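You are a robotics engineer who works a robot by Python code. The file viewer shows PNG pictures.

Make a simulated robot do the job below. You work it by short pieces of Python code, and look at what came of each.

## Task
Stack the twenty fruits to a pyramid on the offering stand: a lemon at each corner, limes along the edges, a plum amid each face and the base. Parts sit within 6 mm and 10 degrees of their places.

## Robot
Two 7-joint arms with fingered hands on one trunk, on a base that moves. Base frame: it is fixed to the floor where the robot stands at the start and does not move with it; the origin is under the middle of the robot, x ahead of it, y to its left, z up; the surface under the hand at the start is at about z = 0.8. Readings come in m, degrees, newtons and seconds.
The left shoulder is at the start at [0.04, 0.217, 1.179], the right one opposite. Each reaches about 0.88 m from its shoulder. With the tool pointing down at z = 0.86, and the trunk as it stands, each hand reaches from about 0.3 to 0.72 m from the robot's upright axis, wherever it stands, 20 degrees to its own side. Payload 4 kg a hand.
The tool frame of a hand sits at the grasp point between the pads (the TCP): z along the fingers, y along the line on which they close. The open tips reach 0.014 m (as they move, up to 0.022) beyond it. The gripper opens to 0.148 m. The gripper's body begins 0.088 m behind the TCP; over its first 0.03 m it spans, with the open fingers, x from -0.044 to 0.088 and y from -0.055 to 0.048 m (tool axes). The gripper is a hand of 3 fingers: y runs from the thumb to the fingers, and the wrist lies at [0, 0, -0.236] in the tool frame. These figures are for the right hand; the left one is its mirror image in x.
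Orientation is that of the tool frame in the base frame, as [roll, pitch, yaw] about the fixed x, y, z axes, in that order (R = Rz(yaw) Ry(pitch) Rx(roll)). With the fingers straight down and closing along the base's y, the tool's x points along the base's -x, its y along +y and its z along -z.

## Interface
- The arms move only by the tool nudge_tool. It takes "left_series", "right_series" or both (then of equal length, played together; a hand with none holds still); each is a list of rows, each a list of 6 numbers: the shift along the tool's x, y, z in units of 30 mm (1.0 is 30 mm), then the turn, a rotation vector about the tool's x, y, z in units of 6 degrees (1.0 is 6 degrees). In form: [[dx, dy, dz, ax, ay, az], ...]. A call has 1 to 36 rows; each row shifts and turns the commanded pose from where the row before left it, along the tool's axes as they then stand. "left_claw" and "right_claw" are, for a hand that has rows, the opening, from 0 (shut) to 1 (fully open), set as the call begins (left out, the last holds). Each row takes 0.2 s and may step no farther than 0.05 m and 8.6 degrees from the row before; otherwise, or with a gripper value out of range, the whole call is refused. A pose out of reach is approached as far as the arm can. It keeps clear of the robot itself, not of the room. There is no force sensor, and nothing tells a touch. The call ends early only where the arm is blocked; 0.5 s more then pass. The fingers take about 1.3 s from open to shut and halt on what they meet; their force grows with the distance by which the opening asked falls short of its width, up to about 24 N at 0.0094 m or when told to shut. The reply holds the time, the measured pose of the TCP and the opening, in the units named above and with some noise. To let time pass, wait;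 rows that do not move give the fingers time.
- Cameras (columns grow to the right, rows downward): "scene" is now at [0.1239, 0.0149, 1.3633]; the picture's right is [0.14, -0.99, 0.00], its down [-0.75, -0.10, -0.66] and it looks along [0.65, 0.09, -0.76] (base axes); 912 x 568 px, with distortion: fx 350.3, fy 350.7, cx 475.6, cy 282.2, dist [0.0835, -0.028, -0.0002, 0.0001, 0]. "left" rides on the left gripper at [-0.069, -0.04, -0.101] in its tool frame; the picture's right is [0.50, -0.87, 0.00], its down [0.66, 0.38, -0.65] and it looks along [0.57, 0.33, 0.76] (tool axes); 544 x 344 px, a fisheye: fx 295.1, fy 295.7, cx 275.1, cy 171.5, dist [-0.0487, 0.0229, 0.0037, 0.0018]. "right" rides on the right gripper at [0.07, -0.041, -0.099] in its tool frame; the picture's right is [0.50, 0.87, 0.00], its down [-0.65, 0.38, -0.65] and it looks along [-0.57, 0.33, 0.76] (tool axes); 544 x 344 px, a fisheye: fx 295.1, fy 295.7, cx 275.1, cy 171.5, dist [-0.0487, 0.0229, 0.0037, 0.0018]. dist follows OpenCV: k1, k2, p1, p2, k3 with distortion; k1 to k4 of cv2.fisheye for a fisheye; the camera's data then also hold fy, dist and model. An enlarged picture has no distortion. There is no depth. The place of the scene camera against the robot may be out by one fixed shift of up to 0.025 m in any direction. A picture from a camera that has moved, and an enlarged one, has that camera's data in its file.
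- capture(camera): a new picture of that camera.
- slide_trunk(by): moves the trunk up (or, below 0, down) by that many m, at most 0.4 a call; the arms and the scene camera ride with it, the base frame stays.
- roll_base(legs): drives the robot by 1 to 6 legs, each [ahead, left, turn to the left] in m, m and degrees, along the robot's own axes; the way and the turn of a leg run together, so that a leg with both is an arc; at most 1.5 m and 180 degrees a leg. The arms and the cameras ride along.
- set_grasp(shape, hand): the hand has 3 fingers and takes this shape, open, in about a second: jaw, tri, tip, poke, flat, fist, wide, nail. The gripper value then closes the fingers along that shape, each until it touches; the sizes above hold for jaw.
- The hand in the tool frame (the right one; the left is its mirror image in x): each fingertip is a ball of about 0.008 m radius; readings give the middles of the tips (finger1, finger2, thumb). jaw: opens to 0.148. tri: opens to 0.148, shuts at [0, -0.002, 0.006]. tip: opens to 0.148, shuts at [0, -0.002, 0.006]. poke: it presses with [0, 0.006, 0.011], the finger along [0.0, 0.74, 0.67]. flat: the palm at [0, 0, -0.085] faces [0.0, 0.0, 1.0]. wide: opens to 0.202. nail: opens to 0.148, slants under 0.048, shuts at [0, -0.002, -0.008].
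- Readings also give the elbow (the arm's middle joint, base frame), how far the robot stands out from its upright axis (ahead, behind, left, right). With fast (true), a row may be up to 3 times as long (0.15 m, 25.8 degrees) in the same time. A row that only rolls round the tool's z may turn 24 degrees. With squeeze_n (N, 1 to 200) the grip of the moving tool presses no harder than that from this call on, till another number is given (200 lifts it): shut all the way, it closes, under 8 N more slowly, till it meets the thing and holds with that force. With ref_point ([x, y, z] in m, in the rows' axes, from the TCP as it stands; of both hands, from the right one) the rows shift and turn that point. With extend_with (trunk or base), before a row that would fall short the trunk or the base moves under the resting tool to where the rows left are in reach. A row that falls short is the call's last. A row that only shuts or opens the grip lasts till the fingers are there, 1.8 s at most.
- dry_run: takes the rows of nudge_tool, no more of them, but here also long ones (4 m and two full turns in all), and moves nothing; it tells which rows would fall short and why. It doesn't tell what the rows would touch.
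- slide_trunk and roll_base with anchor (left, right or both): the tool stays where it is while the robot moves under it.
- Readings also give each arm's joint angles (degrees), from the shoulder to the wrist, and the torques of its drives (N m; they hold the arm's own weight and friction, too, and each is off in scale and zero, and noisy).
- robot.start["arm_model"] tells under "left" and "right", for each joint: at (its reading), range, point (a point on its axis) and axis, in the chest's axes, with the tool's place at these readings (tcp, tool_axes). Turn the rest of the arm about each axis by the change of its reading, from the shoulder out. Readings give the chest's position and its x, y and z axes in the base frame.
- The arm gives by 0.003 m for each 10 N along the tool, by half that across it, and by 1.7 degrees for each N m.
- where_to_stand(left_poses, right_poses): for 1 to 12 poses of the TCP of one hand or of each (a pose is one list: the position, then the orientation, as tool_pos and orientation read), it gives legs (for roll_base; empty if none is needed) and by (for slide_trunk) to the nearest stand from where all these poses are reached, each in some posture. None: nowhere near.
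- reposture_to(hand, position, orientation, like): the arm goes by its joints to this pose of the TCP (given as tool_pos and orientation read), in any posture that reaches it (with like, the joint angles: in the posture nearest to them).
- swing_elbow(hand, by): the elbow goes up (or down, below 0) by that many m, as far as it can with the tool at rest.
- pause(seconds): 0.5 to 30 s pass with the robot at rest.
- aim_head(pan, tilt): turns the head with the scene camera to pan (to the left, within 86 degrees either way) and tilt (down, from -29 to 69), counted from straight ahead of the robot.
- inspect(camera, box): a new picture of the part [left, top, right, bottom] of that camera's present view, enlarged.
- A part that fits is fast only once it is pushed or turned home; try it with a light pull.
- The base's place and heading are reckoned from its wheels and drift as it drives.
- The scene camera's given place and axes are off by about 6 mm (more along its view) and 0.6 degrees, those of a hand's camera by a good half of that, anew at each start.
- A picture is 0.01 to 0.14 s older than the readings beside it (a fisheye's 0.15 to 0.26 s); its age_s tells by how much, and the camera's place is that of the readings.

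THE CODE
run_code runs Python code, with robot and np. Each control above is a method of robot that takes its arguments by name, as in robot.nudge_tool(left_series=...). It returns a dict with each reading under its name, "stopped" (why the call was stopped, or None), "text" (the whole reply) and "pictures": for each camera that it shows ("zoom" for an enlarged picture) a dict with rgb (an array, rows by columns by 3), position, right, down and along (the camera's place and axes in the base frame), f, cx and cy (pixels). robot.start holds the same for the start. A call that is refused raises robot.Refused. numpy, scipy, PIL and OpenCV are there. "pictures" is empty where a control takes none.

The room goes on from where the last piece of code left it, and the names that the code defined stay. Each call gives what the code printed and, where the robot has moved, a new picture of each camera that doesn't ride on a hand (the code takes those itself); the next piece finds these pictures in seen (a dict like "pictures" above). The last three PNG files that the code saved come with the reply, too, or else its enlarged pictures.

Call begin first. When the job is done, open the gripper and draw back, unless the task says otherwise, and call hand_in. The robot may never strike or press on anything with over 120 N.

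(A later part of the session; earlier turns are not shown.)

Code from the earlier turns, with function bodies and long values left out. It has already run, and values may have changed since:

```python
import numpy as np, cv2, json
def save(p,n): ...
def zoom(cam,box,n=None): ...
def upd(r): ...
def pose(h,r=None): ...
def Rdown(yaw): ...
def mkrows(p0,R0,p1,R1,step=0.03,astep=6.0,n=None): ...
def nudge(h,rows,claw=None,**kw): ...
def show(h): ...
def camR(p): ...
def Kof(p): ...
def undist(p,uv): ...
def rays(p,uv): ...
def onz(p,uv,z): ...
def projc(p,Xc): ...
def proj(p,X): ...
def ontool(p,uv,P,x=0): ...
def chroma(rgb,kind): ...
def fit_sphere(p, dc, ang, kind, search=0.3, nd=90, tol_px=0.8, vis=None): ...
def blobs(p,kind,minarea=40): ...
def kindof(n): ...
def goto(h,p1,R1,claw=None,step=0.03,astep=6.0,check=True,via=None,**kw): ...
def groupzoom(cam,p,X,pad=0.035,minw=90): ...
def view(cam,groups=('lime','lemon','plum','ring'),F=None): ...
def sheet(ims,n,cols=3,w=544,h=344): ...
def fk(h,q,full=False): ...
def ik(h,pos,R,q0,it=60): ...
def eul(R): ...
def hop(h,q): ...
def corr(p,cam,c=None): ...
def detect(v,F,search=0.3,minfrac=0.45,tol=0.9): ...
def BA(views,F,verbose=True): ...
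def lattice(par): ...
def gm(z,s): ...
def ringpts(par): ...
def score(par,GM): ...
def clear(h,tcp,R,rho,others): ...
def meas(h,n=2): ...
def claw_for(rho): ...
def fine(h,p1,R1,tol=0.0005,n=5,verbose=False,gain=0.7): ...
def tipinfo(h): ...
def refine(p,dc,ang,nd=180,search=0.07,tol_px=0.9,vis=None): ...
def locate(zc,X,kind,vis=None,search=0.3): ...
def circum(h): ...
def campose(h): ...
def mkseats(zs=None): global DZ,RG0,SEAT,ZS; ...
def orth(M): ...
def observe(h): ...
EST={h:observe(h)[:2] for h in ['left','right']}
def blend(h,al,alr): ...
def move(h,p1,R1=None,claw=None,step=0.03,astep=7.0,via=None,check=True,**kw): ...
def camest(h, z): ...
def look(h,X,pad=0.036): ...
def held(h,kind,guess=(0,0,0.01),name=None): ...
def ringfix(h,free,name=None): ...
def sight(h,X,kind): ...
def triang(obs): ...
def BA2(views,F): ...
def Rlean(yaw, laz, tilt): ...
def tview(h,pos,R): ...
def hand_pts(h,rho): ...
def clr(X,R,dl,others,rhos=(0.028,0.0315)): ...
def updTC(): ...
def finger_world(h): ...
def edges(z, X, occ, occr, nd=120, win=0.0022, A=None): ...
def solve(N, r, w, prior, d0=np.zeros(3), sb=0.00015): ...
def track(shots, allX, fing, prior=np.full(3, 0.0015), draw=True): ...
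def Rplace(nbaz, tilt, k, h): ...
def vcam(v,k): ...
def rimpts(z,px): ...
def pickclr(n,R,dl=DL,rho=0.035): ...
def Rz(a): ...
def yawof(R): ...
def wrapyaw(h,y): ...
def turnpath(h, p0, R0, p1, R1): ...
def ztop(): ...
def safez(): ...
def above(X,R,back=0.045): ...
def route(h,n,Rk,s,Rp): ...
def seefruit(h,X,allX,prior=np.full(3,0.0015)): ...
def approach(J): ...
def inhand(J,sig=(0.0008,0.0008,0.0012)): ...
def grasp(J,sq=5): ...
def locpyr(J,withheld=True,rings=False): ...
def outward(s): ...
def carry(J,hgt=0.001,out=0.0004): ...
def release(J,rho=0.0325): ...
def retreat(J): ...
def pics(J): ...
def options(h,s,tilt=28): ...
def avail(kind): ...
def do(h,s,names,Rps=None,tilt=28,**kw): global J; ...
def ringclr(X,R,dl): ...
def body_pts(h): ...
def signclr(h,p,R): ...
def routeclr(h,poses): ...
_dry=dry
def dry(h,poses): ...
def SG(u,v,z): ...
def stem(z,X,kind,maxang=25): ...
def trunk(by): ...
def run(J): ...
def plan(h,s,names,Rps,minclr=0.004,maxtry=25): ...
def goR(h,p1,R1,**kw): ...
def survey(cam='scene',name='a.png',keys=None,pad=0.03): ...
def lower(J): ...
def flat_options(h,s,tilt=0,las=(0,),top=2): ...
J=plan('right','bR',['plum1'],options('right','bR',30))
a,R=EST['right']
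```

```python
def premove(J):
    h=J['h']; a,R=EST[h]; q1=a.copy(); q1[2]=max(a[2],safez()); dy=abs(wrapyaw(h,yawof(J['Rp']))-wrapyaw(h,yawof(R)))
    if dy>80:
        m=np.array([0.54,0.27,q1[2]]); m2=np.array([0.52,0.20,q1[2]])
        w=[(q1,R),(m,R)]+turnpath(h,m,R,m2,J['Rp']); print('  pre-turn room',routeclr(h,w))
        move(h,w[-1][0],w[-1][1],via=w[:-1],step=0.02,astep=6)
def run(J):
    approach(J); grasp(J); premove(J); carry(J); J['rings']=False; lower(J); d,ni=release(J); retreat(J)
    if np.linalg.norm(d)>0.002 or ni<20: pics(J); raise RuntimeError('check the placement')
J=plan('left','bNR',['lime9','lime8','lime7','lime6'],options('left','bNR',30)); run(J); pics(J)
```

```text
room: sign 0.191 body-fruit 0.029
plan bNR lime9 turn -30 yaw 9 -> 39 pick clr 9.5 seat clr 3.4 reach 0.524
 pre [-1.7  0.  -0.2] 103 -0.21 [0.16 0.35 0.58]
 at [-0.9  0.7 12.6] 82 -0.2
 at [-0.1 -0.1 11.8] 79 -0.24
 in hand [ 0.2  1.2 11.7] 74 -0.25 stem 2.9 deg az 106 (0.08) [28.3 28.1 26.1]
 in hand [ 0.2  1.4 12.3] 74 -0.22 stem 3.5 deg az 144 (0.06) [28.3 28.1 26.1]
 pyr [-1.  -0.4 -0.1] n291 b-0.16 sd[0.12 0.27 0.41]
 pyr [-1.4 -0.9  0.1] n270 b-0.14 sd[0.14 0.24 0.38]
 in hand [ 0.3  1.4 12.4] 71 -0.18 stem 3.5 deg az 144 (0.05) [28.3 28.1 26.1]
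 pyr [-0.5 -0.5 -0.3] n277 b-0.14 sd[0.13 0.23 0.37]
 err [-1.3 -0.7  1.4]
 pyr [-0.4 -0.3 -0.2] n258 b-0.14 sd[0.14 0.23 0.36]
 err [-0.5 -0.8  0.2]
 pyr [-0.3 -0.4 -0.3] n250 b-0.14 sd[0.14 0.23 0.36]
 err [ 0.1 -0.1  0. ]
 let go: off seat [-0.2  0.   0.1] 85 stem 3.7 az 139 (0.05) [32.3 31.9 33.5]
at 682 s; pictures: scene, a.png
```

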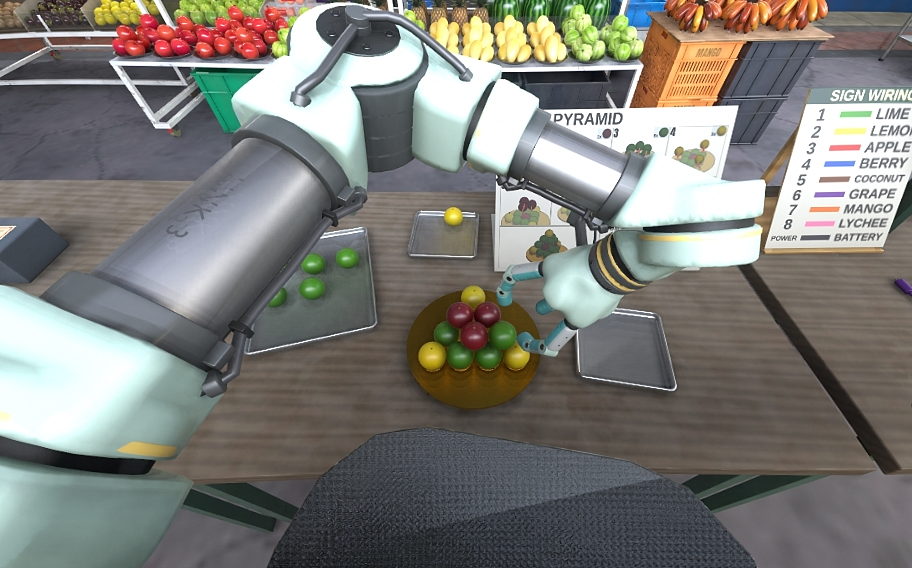

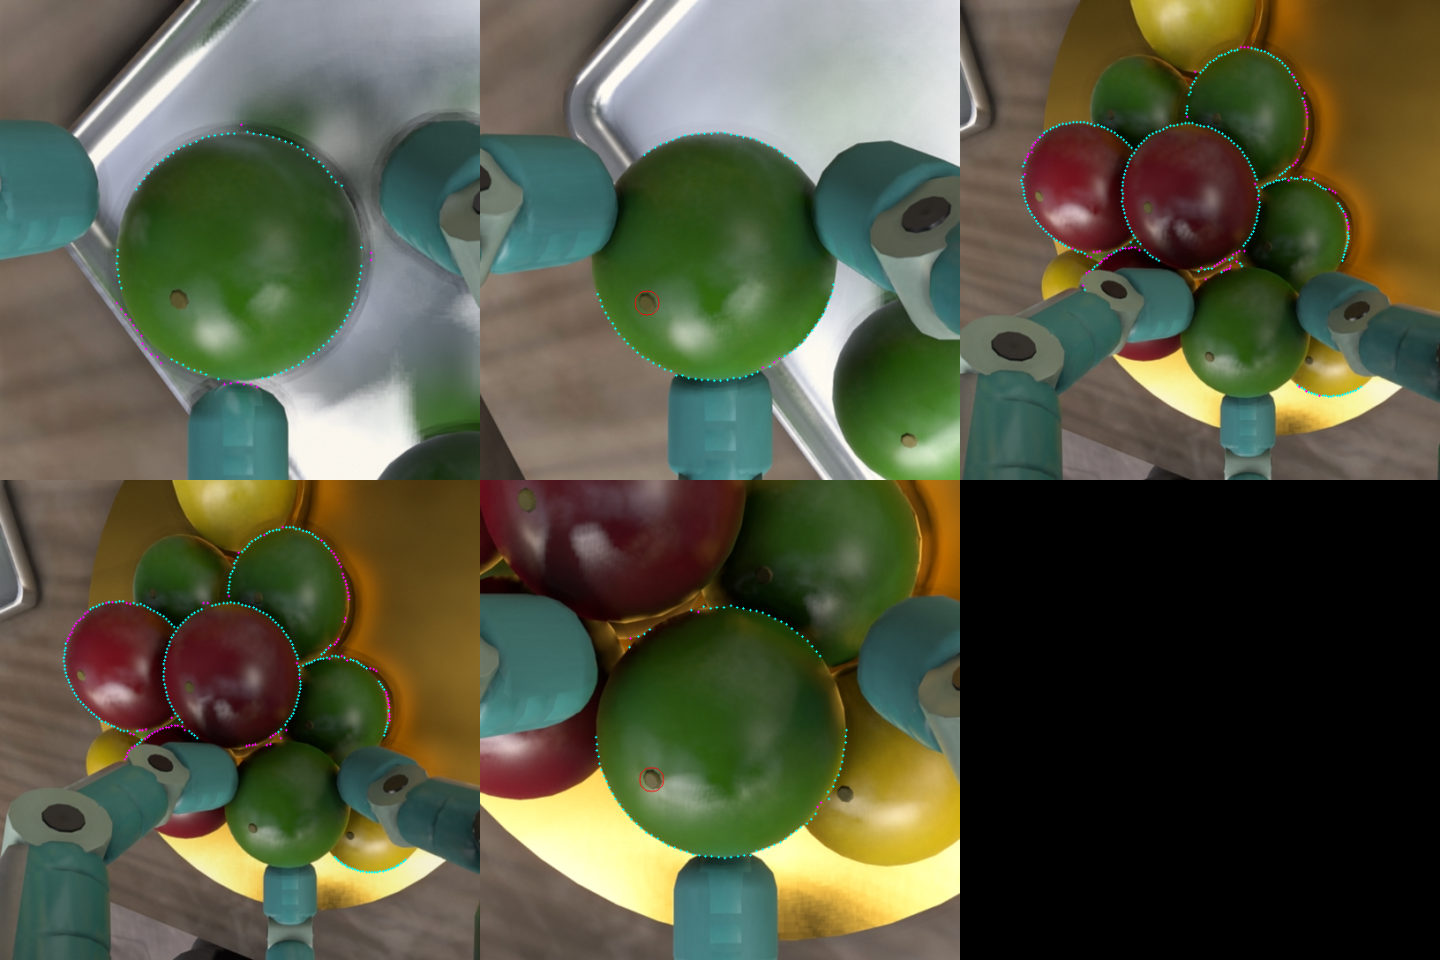

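```python
J=plan('left','bF',['lime8','lime7','lime6'],options('left','bF',30)); run(J); pics(J)
```

```text
room: sign 0.107 body-fruit 0.044
plan bF lime8 turn -90 yaw 69 -> 159 pick clr 10.2 seat clr 3.4 reach 0.586
 pre [ 0.8  0.4 -0.4] 106 -0.25 [0.33 0.16 0.58]
 at [ 0.   1.1 12. ] 109 -0.23
 at [-0.9 -0.4 12.1] 98 -0.23
 at [ 1.6 -0.4 11.4] 108 -0.23
 in hand [ 1.8  0.7 11.4] 78 -0.23 stem 2.6 deg az 141 (0.04) [26.7 29.3 27.4]
  pre-turn room (np.float64(0.15926276750350216), np.float64(0.1374898522951612))
 in hand [ 1.6  0.7 12.3] 71 -0.2 stem 1.3 deg az -108 (0.06) [26.9 28.6 27.4]
 pyr [ 0.7 -0.4 -0.6] n322 b-0.18 sd[0.16 0.18 0.35]
 pyr [0.5 0.1 0.4] n312 b-0.12 sd[0.16 0.18 0.33]
 in hand [ 1.6  0.7 12.3] 70 -0.18 stem 1.7 deg az -104 (0.06) [26.9 28.6 27.4]
 pyr [ 0.9 -0.2  0.2] n277 b-0.14 sd[0.16 0.19 0.33]
 err [0.5 0.8 1.2]
 pyr [0.9 0.2 0.4] n281 b-0.12 sd[0.16 0.19 0.33]
 err [-0.1 -0.4 -0.2]
 let go: off seat [ 0.  -0.1 -0.2] 83 stem 0.0 az 0 (0.06) [32.8 33.2 32.8]
at 719 s; pictures: scene, a.png
```

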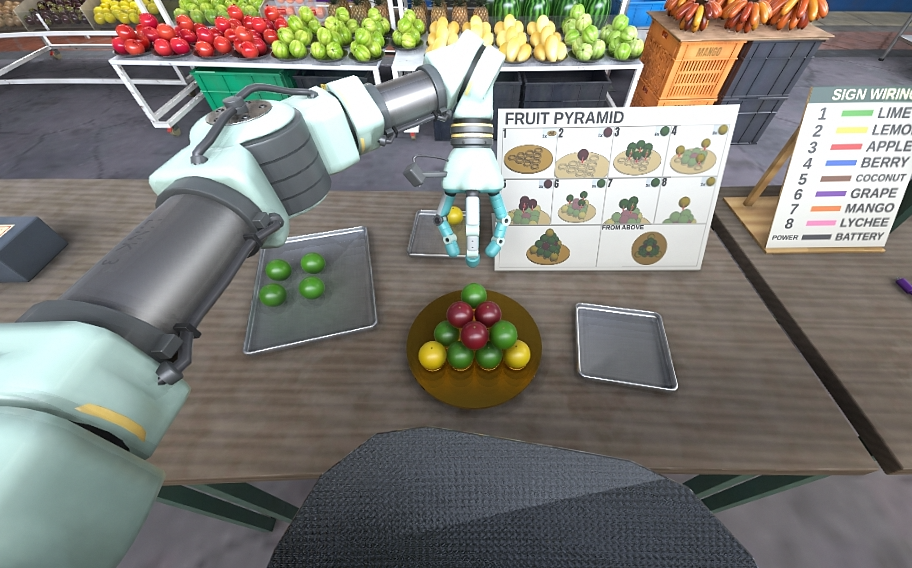

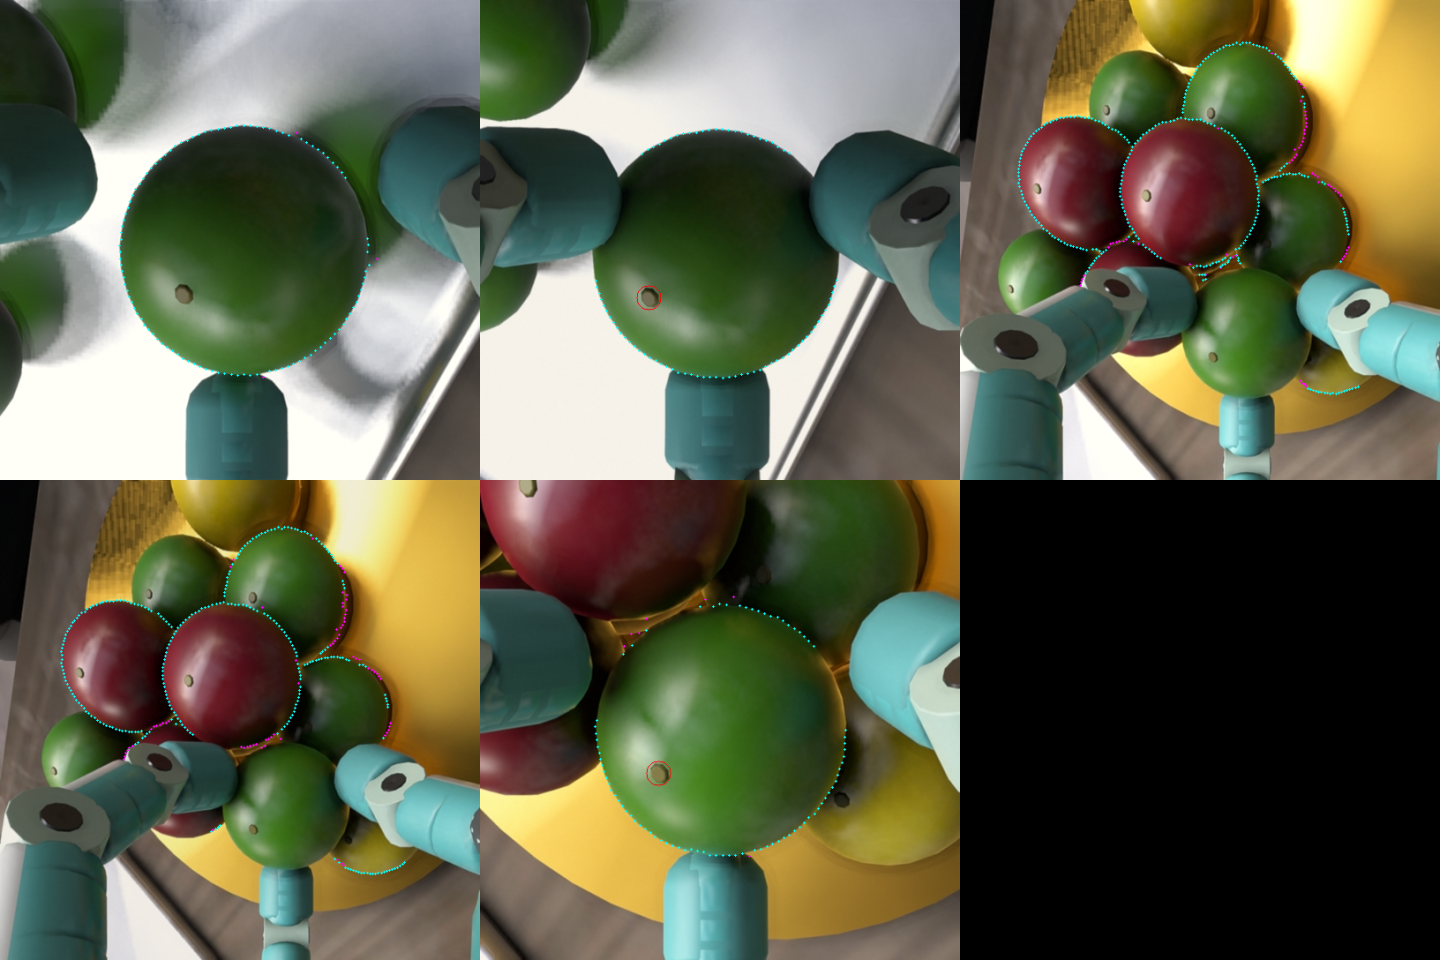

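```python
a,R=EST['left']; move('left',(0.54,0.22,0.96),R)
goR('left',np.array([0.56,0.34,0.95]),Rlean(60,130,15))
trunk(0.13)
try: J=plan('left','bNL',['lime7','lime6'],options('left','bNL',30)[1:],maxtry=6)
except RuntimeError: J=plan('left','bNL',['lime7','lime6'],options('left','bNL',30)[:1])
run(J); pics(J)
```

```text
NOTE pose off by [ 1.5 -2.8 -2.6] [-0.   0.1 -0.1]
chest [0.0549, 0.0002, 1.3045]
  room: sign 0.218 body-fruit 0.029
plan bNL lime7 turn 85 yaw 124 -> 39 pick clr 9.1 seat clr 3.4 reach 0.514
 pre [ 0.2  0.5 -0.1] 91 -0.16 [0.32 0.22 0.59]
 at [-1.2  0.2 12.6] 82 -0.22
 at [ 0.6  0.4 11.4] 93 -0.18
 at [ 0.6  0.4 11.6] 92 -0.17
 in hand [ 1.2  1.  11.3] 70 -0.24 stem 1.3 deg az 162 (0.09) [26.7 29.2 26.8]
  pre-turn room (np.float64(0.21758732864306662), np.float64(0.08681069142965836))
 in hand [ 1.2  1.5 11.5] 75 -0.2 stem 2.7 deg az 117 (0.05) [27.8 29.1 26.4]
 pyr [-1.2 -0.2  0.4] n276 b-0.12 sd[0.08 0.25 0.38]
 pyr [-1.2 -0.1  0.5] n250 b-0.10 sd[0.09 0.25 0.38]
 in hand [ 1.   1.4 11.8] 71 -0.14 stem 0.9 deg az -153 (0.04) [27.  27.4 26.4]
 pyr [-0.5 -0.4  0.4] n239 b-0.08 sd[0.09 0.25 0.38]
 err [-0.5  0.9  0.6]
 pyr [-0.8 -0.4  0.2] n224 b-0.11 sd[0.1  0.28 0.42]
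 err [0.6 0.2 0.1]
 pyr [-1.  -0.3  0.1] n228 b-0.12 sd[0.1  0.28 0.42]
 err [0.6 0.1 0. ]
 pyr [-0.7  0.   0. ] n235 b-0.11 sd[0.1  0.28 0.42]
 err [-0.3 -0.8 -0. ]
 pyr [-0.4 -0.1 -0.2] n226 b-0.14 sd[0.1  0.29 0.43]
 err [-0.3  0.2  0.1]
 let go: off seat [-0.1 -0.2 -0.1] 85 stem 0.9 az -117 (0.05) [32.1 32.5 33. ]
at 765 s; pictures: scene, a.png
```

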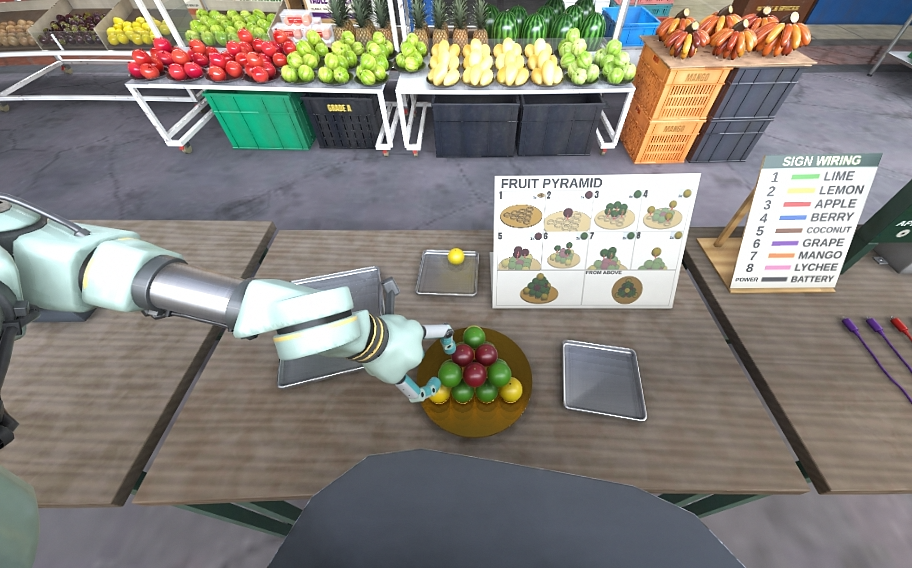

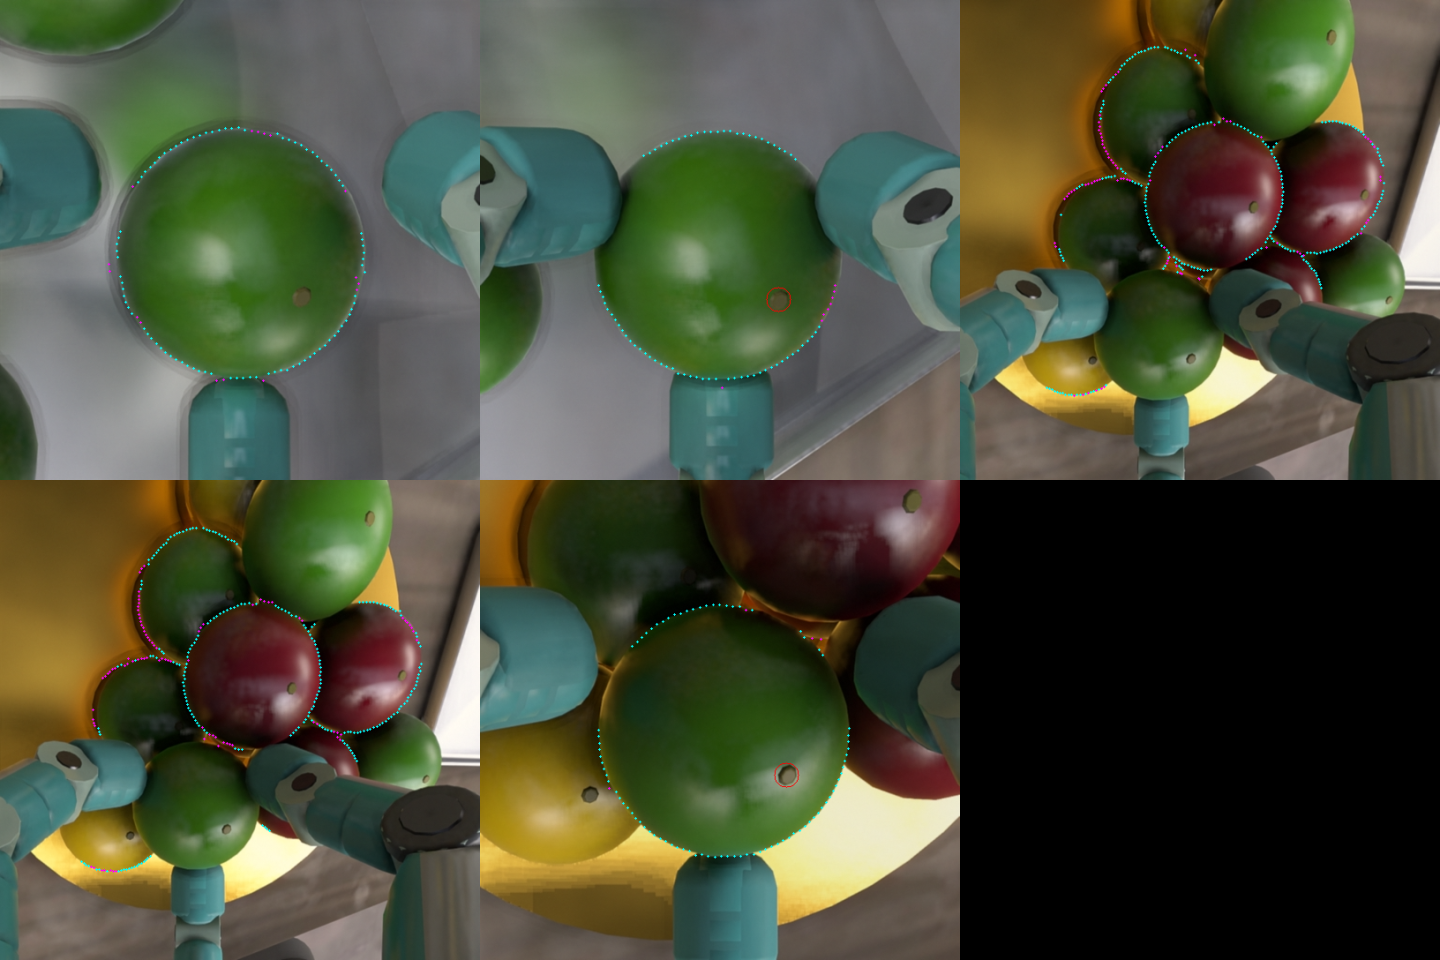

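```python
a,R=EST['left']; move('left',(0.52,0.30,1.0),R)
goR('left',np.array([0.52,0.40,1.08]),Rdown(60))
trunk(-0.11)
survey();
```

```text
chest [0.055, 0.0004, 1.2002]
scene common [-0.8  0.1  1.5] 674
  a5 plum [0. 0. 0.] 0 
  a1 lime [-1.1 -0.4 -0.6] 32 stem 0.9 az -34 (0.10)
  a4 lime [ 0.1 -0.   0. ] 10 
  a7 lime [0. 0. 0.] 0 
  a2 lime [-0.7 -0.  -0.4] 25 stem 1.7 az 63 (0.10)
  a8 lime [0. 0. 0.] 0 
  a6 lime [0. 0. 0.] 0 
  a3 lemon [ 0.1 -0.2  0.1] 56 stem 6.7 az 84 (0.06)
  a0 lemon [0.2 0.  0.1] 62 stem 1.1 az -27 (0.06)
  a9 lemon [0. 0. 0.] 0 
  bL plum [-0.   0.1  0. ] 73 stem 3.7 az 180 (0.09)
  bN plum [-0.2 -0.  -0.1] 101 stem 1.3 az -22 (0.09)
  bR plum [0.1 0.1 0. ] 73 stem 3.8 az 157 (0.09)
  bNR lime [0. 0. 0.] 104 stem 4.7 az 148 (0.10)
  bF lime [-0.2 -0.2 -0.2] 74 stem 0.5 az 180 (0.10)
  bNL lime [0. 0. 0.] 103 stem 2.1 az -135 (0.11)
at 772 s; pictures: scene, a.png
```

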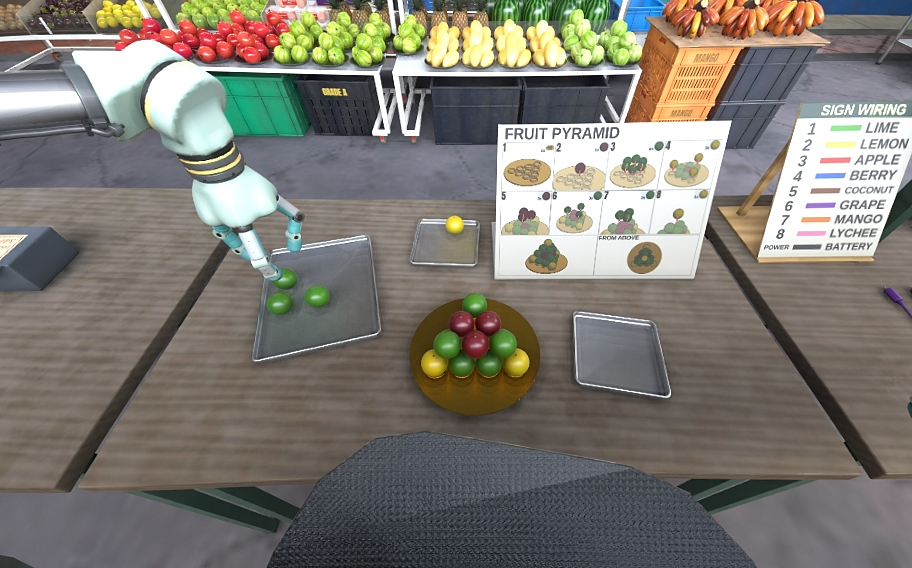

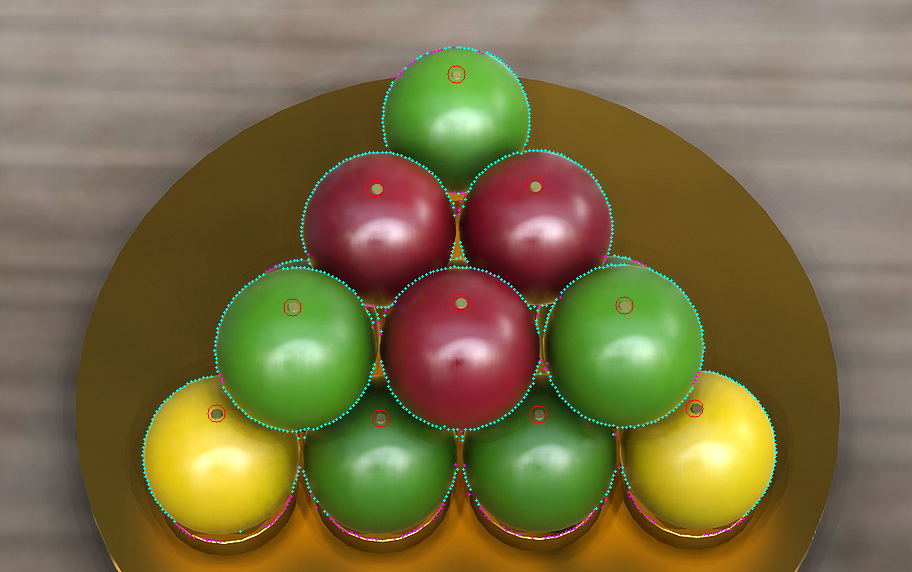

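```python
carry.__defaults__=(0.0008,0.0001)
J=plan('left','cNL',['lime3','lime4'],flat_options('left','cNL')); run(J); pics(J)
```

```text
[(np.float64(15.8), 50, 0), (np.float64(15.7), 30, 0), (np.float64(15.7), 25, 0), (np.float64(15.4), 55, 0)]
  room: sign 0.203 body-fruit 0.044
plan cNL lime3 turn 5 yaw 55 -> 50 pick clr 9.8 seat clr 16.7 reach 0.512
 pre [-0.7  0.7 -0. ] 104 -0.17 [0.33 0.19 0.57]
 at [-0.9  1.  12.4] 98 -0.18
 at [ 0.5 -0.2 11.9] 98 -0.16
 in hand [ 0.5 -0.3 12. ] 75 -0.16 stem 0.8 deg az 0 (0.05) [28.  26.2 28.4]
 in hand [ 0.5 -0.6 12.2] 74 -0.14 stem 1.3 deg az 18 (0.05) [26.5 26.2 28.4]
 pyr [-0.7 -1.2  0.4] n313 b-0.11 sd[0.14 0.12 0.4 ]
 pyr [-0.6 -0.  -0. ] n286 b-0.17 sd[0.13 0.11 0.4 ]
 in hand [ 0.5 -0.7 12.1] 73 -0.13 stem 0.9 deg az -27 (0.05) [26.5 26.2 28.4]
 pyr [-0.6 -0.8 -0.3] n264 b-0.18 sd[0.14 0.12 0.41]
 err [-0.   0.9  1.9]
 pyr [-0.8 -1.1  0.3] n270 b-0.15 sd[0.14 0.12 0.4 ]
 err [ 0.2  0.8 -0.4]
 pyr [-1.  -0.4  0.7] n270 b-0.15 sd[0.14 0.12 0.4 ]
 err [ 0.2 -0.2 -0.6]
 let go: off seat [ 0.2 -0.2 -0.4] 90 stem 0.4 az -90 (0.05) [32.1 32.5 32. ]
at 803 s; pictures: scene, a.png
```

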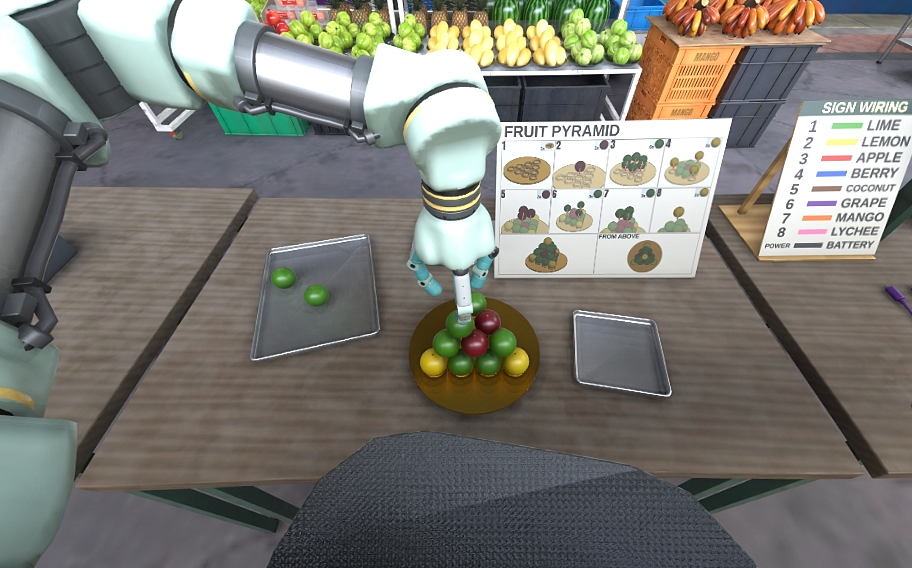

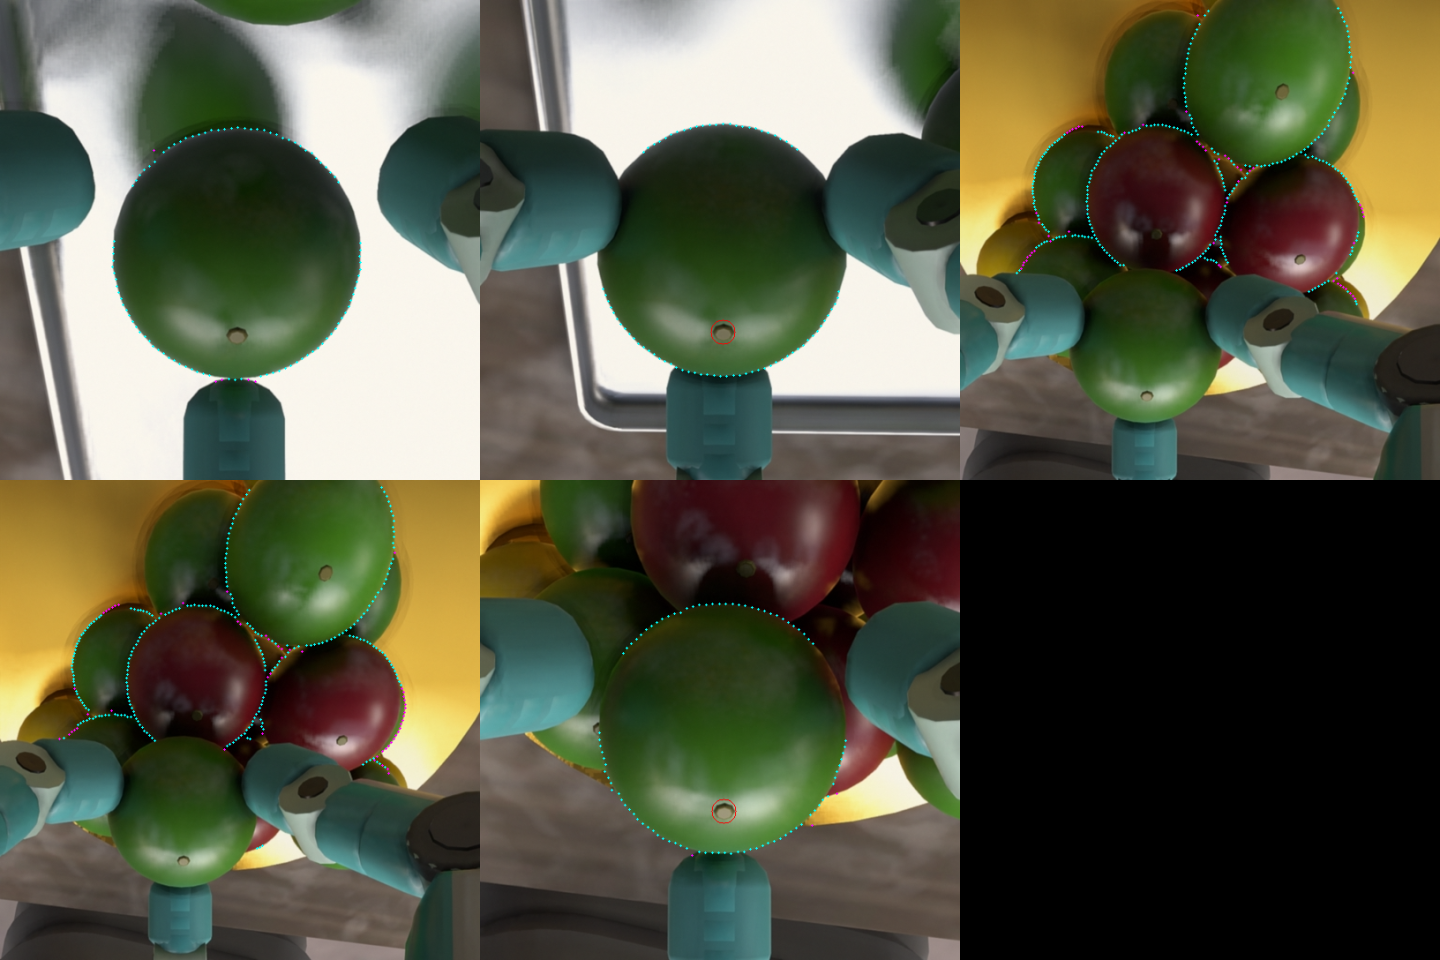

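```python
J=plan('left','cF',['lime4'],flat_options('left','cF')); run(J); pics(J)
```

```text
[(np.float64(8.2), 70, 0), (np.float64(6.3), 65, 0), (np.float64(5.8), 75, 0), (np.float64(3.9), 60, 0)]
  room: sign 0.162 body-fruit 0.044
plan cF lime4 turn 0 yaw 70 -> 70 pick clr 30.3 seat clr 8.3 reach 0.510
 pre [-0.4  0.2  0. ] 108 -0.14 [0.29 0.25 0.57]
 at [-1.5 -0.1 12. ] 100 -0.16
 at [ 0.6 -0.9 11.7] 105 -0.17
 at [-0.2  0.5 12.2] 99 -0.2
 in hand [ 0.5 -0.1 12.2] 75 -0.19 stem 2.3 deg az -45 (0.05) [26.9 26.1 27.8]
 in hand [ 0.4 -0.3 12.3] 74 -0.13 stem 1.7 deg az -45 (0.05) [27.3 26.1 26.6]
 pyr [-0.  -0.8  0. ] n249 b-0.13 sd[0.2  0.15 0.41]
 pyr [-0.  -0.5  0. ] n237 b-0.16 sd[0.2  0.15 0.39]
 in hand [ 0.4 -0.3 12.2] 72 -0.14 stem 1.7 deg az -45 (0.05) [26.1 26.1 26.6]
 pyr [-0.1 -0.8 -0.1] n237 b-0.17 sd[0.19 0.15 0.38]
 err [0.  0.1 1.1]
 pyr [-0.3 -0.8 -0.5] n247 b-0.21 sd[0.19 0.15 0.37]
 err [0.  0.  0.5]
 pyr [-0.  -1.2  0. ] n238 b-0.19 sd[0.19 0.16 0.37]
 err [-0.1  0.8 -0.7]
 pyr [-0.  -0.7 -0.1] n238 b-0.18 sd[0.19 0.15 0.36]
 err [ 0.1 -0.2  0.1]
 let go: off seat [ 0.   0.2 -0.1] 91 stem 1.3 az -18 (0.05) [32.1 32.  32.5]
at 837 s; pictures: scene, a.png
```

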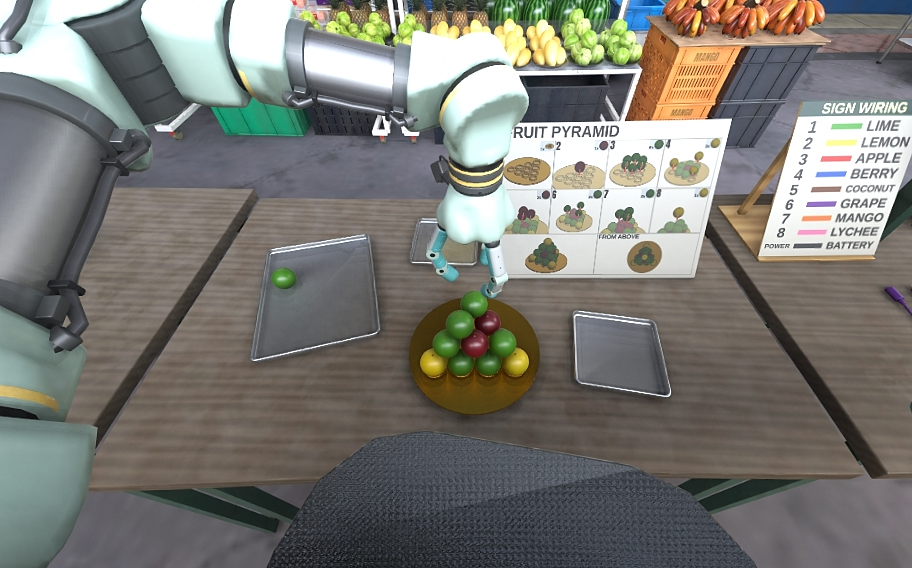

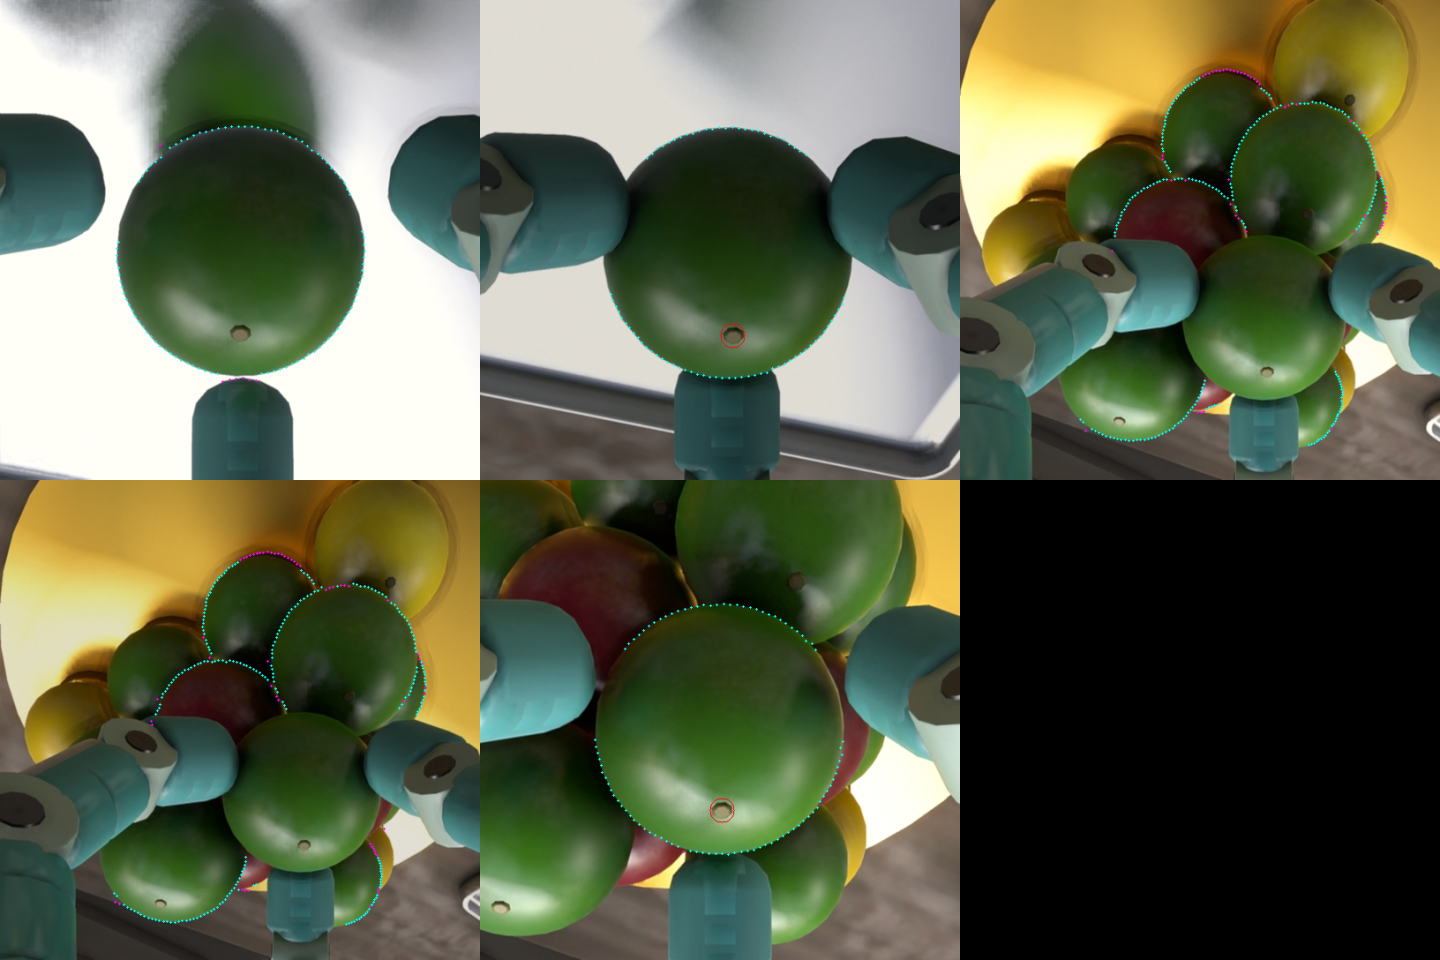

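```python
J=plan('left','cNR',['lime6'],options('left','cNR',30)); run(J); pics(J)
```

```text
room: sign 0.196 body-fruit 0.044
plan cNR lime6 turn 0 yaw 39 -> 39 pick clr 28.0 seat clr 3.4 reach 0.499
 pre [-0.7 -0.6 -0.3] 101 -0.23 [0.26 0.27 0.58]
 at [-0.3  1.6 13.1] 99 -0.25
 at [ 0.4  0.2 11.8] 102 -0.23
 in hand [ 0.8 -0.7 12.1] 74 -0.17 stem 2.6 deg az -51 (0.05) [26.6 25.9 28.1]
 in hand [ 0.7 -0.9 12.4] 75 -0.15 stem 1.3 deg az -18 (0.06) [26.6 25.9 28.1]
 pyr [-1.1 -0.  -0. ] n253 b-0.17 sd[0.11 0.2  0.38]
 pyr [-0.7  0.2  0.2] n229 b-0.16 sd[0.12 0.2  0.38]
 in hand [ 0.7 -1.  12.4] 71 -0.16 stem 2.0 deg az -53 (0.05) [26.6 25.9 28.3]
 pyr [-0.5 -0.  -0.1] n211 b-0.18 sd[0.13 0.2  0.38]
 err [-0.3 -0.8  1.5]
 pyr [-0.4 -0.2 -0. ] n213 b-0.17 sd[0.13 0.19 0.38]
 err [-0.5  0.1  0.2]
 pyr [-0.7 -0.4 -0. ] n212 b-0.17 sd[0.13 0.19 0.38]
 err [ 0.5  0.1 -0.3]
 pyr [-0.2 -0.2  0.5] n209 b-0.15 sd[0.13 0.2  0.39]
 err [-0.6 -0.2 -0.3]
 pyr [-0.6 -0.1  0.4] n209 b-0.16 sd[0.14 0.2  0.38]
 err [ 0.5 -0.2 -0.2]
 let go: off seat [ 0.1 -0.  -0.2] 81 stem 0.6 az -135 (0.05) [32.4 32.3 33.3]
at 874 s; pictures: scene, a.png
```

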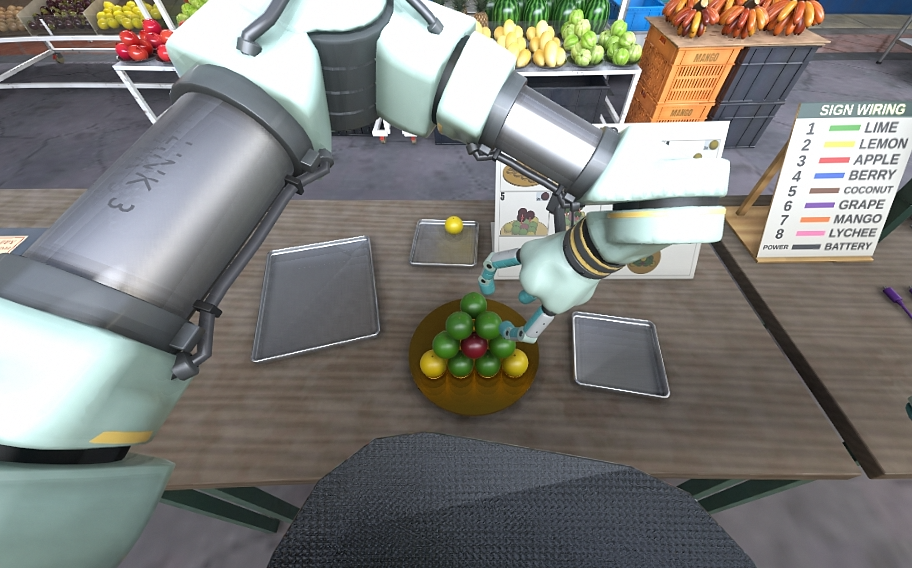

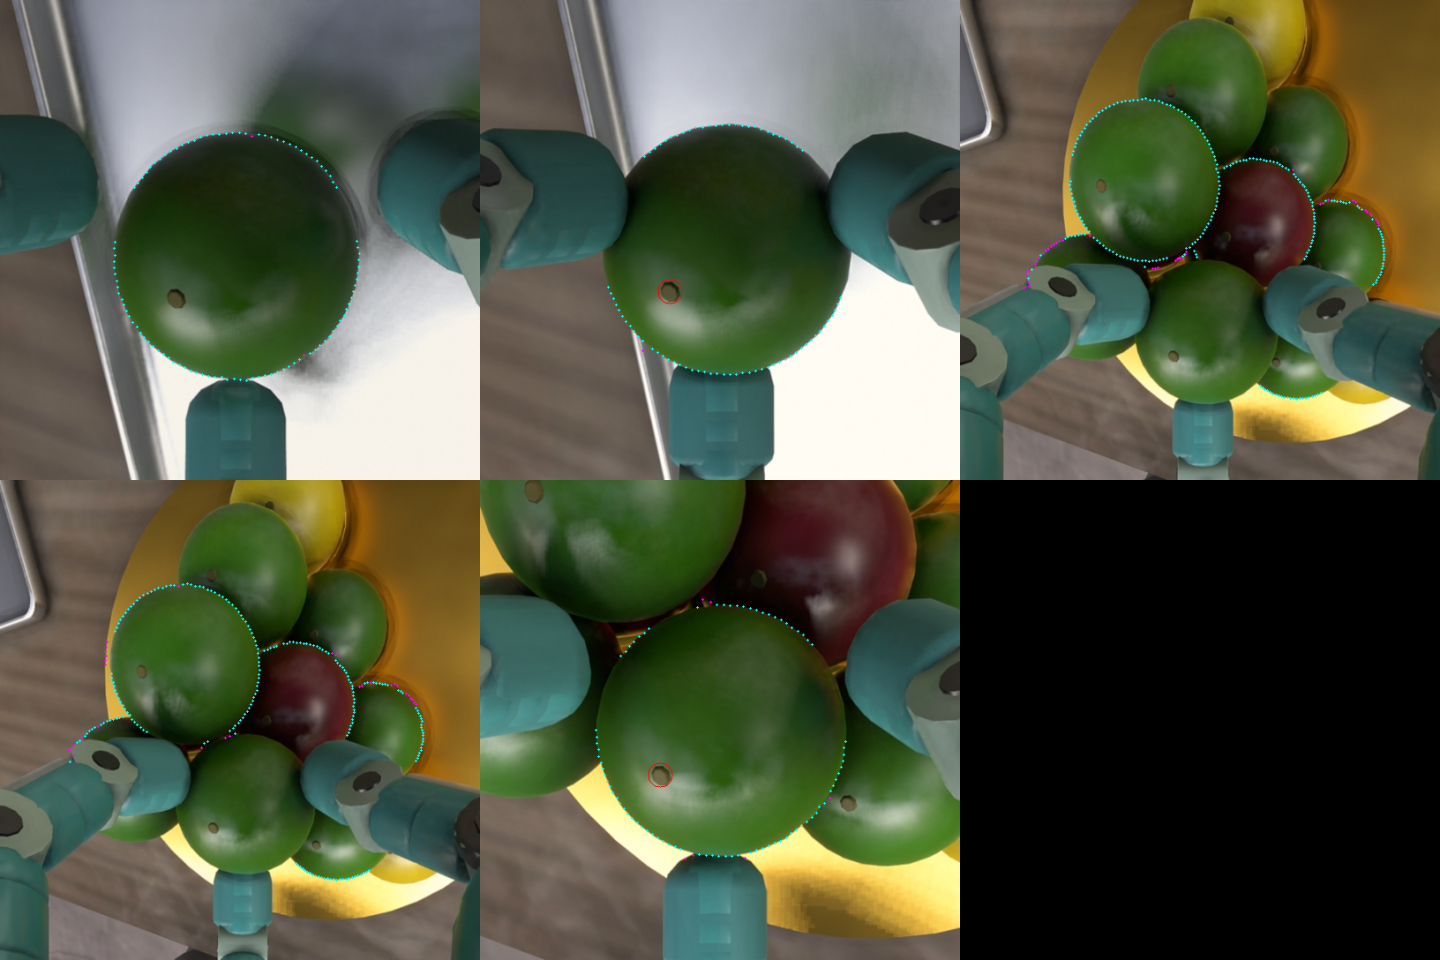

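```python
a,R=EST['left']; move('left',a+[0,0,0.02],R); move('left',(0.56,0.26,1.02),R)
J=plan('left','top',['lemon1'],[Rplace(69,30,2,'left')[0]])
```

```text
NOTE pose off by [-1.2  4.2  0.5] [ 0. -0.  0.]
  room: sign 0.019 body-fruit 0.044
plan top lemon1 turn -55 yaw 104 -> 159 pick clr 17.6 seat clr 12.7 reach 0.621
at 878 s; pictures: scene
```

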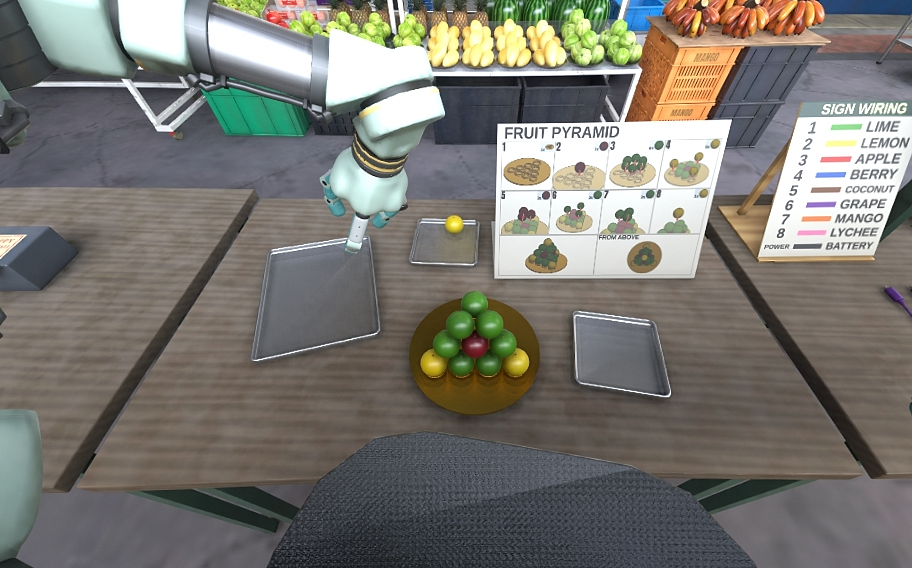

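```python
for ph in [-65,-70,-75,-80,-85,-90]:
    Rk=Rz(ph)*J['Rp']; w=route('left','lemon1',Rk,'top',J['Rp'])
    print(ph,round(pickclr('lemon1',Rk)*1000,1),np.round(routeclr('left',w),3),_dry('left',w)[:100])
```

```text
-65 20.5 [0.03  0.044] every row is in reach
-70 22.2 [0.036 0.044] every row is in reach
-75 24.1 [0.041 0.044] every row is in reach
-80 26.2 [0.047 0.044] every row is in reach
-85 28.4 [0.054 0.044] every row is in reach
-90 27.0 [0.06  0.044] every row is in reach
at 878 s; pictures: scene
```

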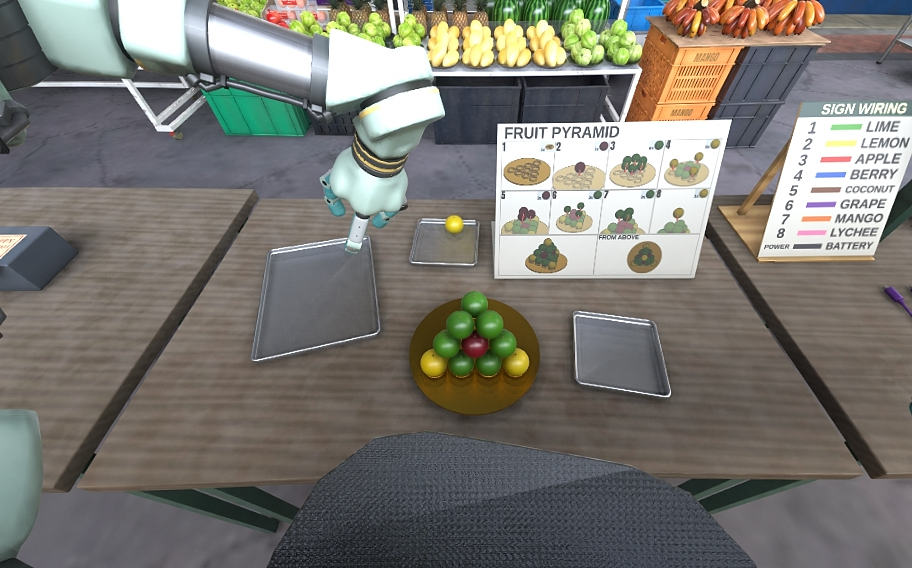

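```python
J['Rk']=Rz(-80)*J['Rp']
approach(J); grasp(J); carry(J); lower(J); pics(J); zoom('scene',[400,255,550,400],'b.png');
```

```text
pre [ 0.1  0.3 -0.3] 107 -0.22 [0.15 0.35 0.58]
 at [-0.7  0.8 11.4] 98 -0.21
 at [ 0.4  0.1 12.5] 98 -0.21
 in hand [ 0.5  0.4 12.5] 76 -0.18 stem 2.5 deg az 81 (0.09) [28.  26.5 27.6]
 in hand [ 0.3  0.5 12.6] 74 -0.15 stem 1.7 deg az 166 (0.07) [28.  26.5 27.6]
 pyr [ 0.5 -0.2  0.2] n157 b-0.12 sd[0.26 0.13 0.61]
 pyr [-0.1 -0.7  0.3] n153 b-0.10 sd[0.24 0.12 0.56]
 in hand [ 0.4  0.5 12.6] 76 -0.15 stem 1.8 deg az 153 (0.07) [28.  26.5 27.6]
 pyr [ 0.3 -0.2  0.5] n151 b-0.10 sd[0.25 0.12 0.55]
 err [-0.3 -1.   0.5]
 pyr [ 0.7 -1.5  0.6] n146 b-0.12 sd[0.25 0.12 0.55]
 err [-0.5  1.5 -0.1]
 pyr [ 0.3 -1.2  0.6] n153 b-0.10 sd[0.24 0.11 0.55]
 err [ 0.6  0.5 -0.3]
 pyr [ 0.4 -1.2  0.8] n152 b-0.09 sd[0.25 0.12 0.55]
 err [-0.4  0.1 -0.6]
 pyr [-0.4 -0.4  0.1] n153 b-0.11 sd[0.24 0.12 0.55]
 err [ 0.7 -1.   0.6]
at 907 s; pictures: scene, a.png, b.png
```

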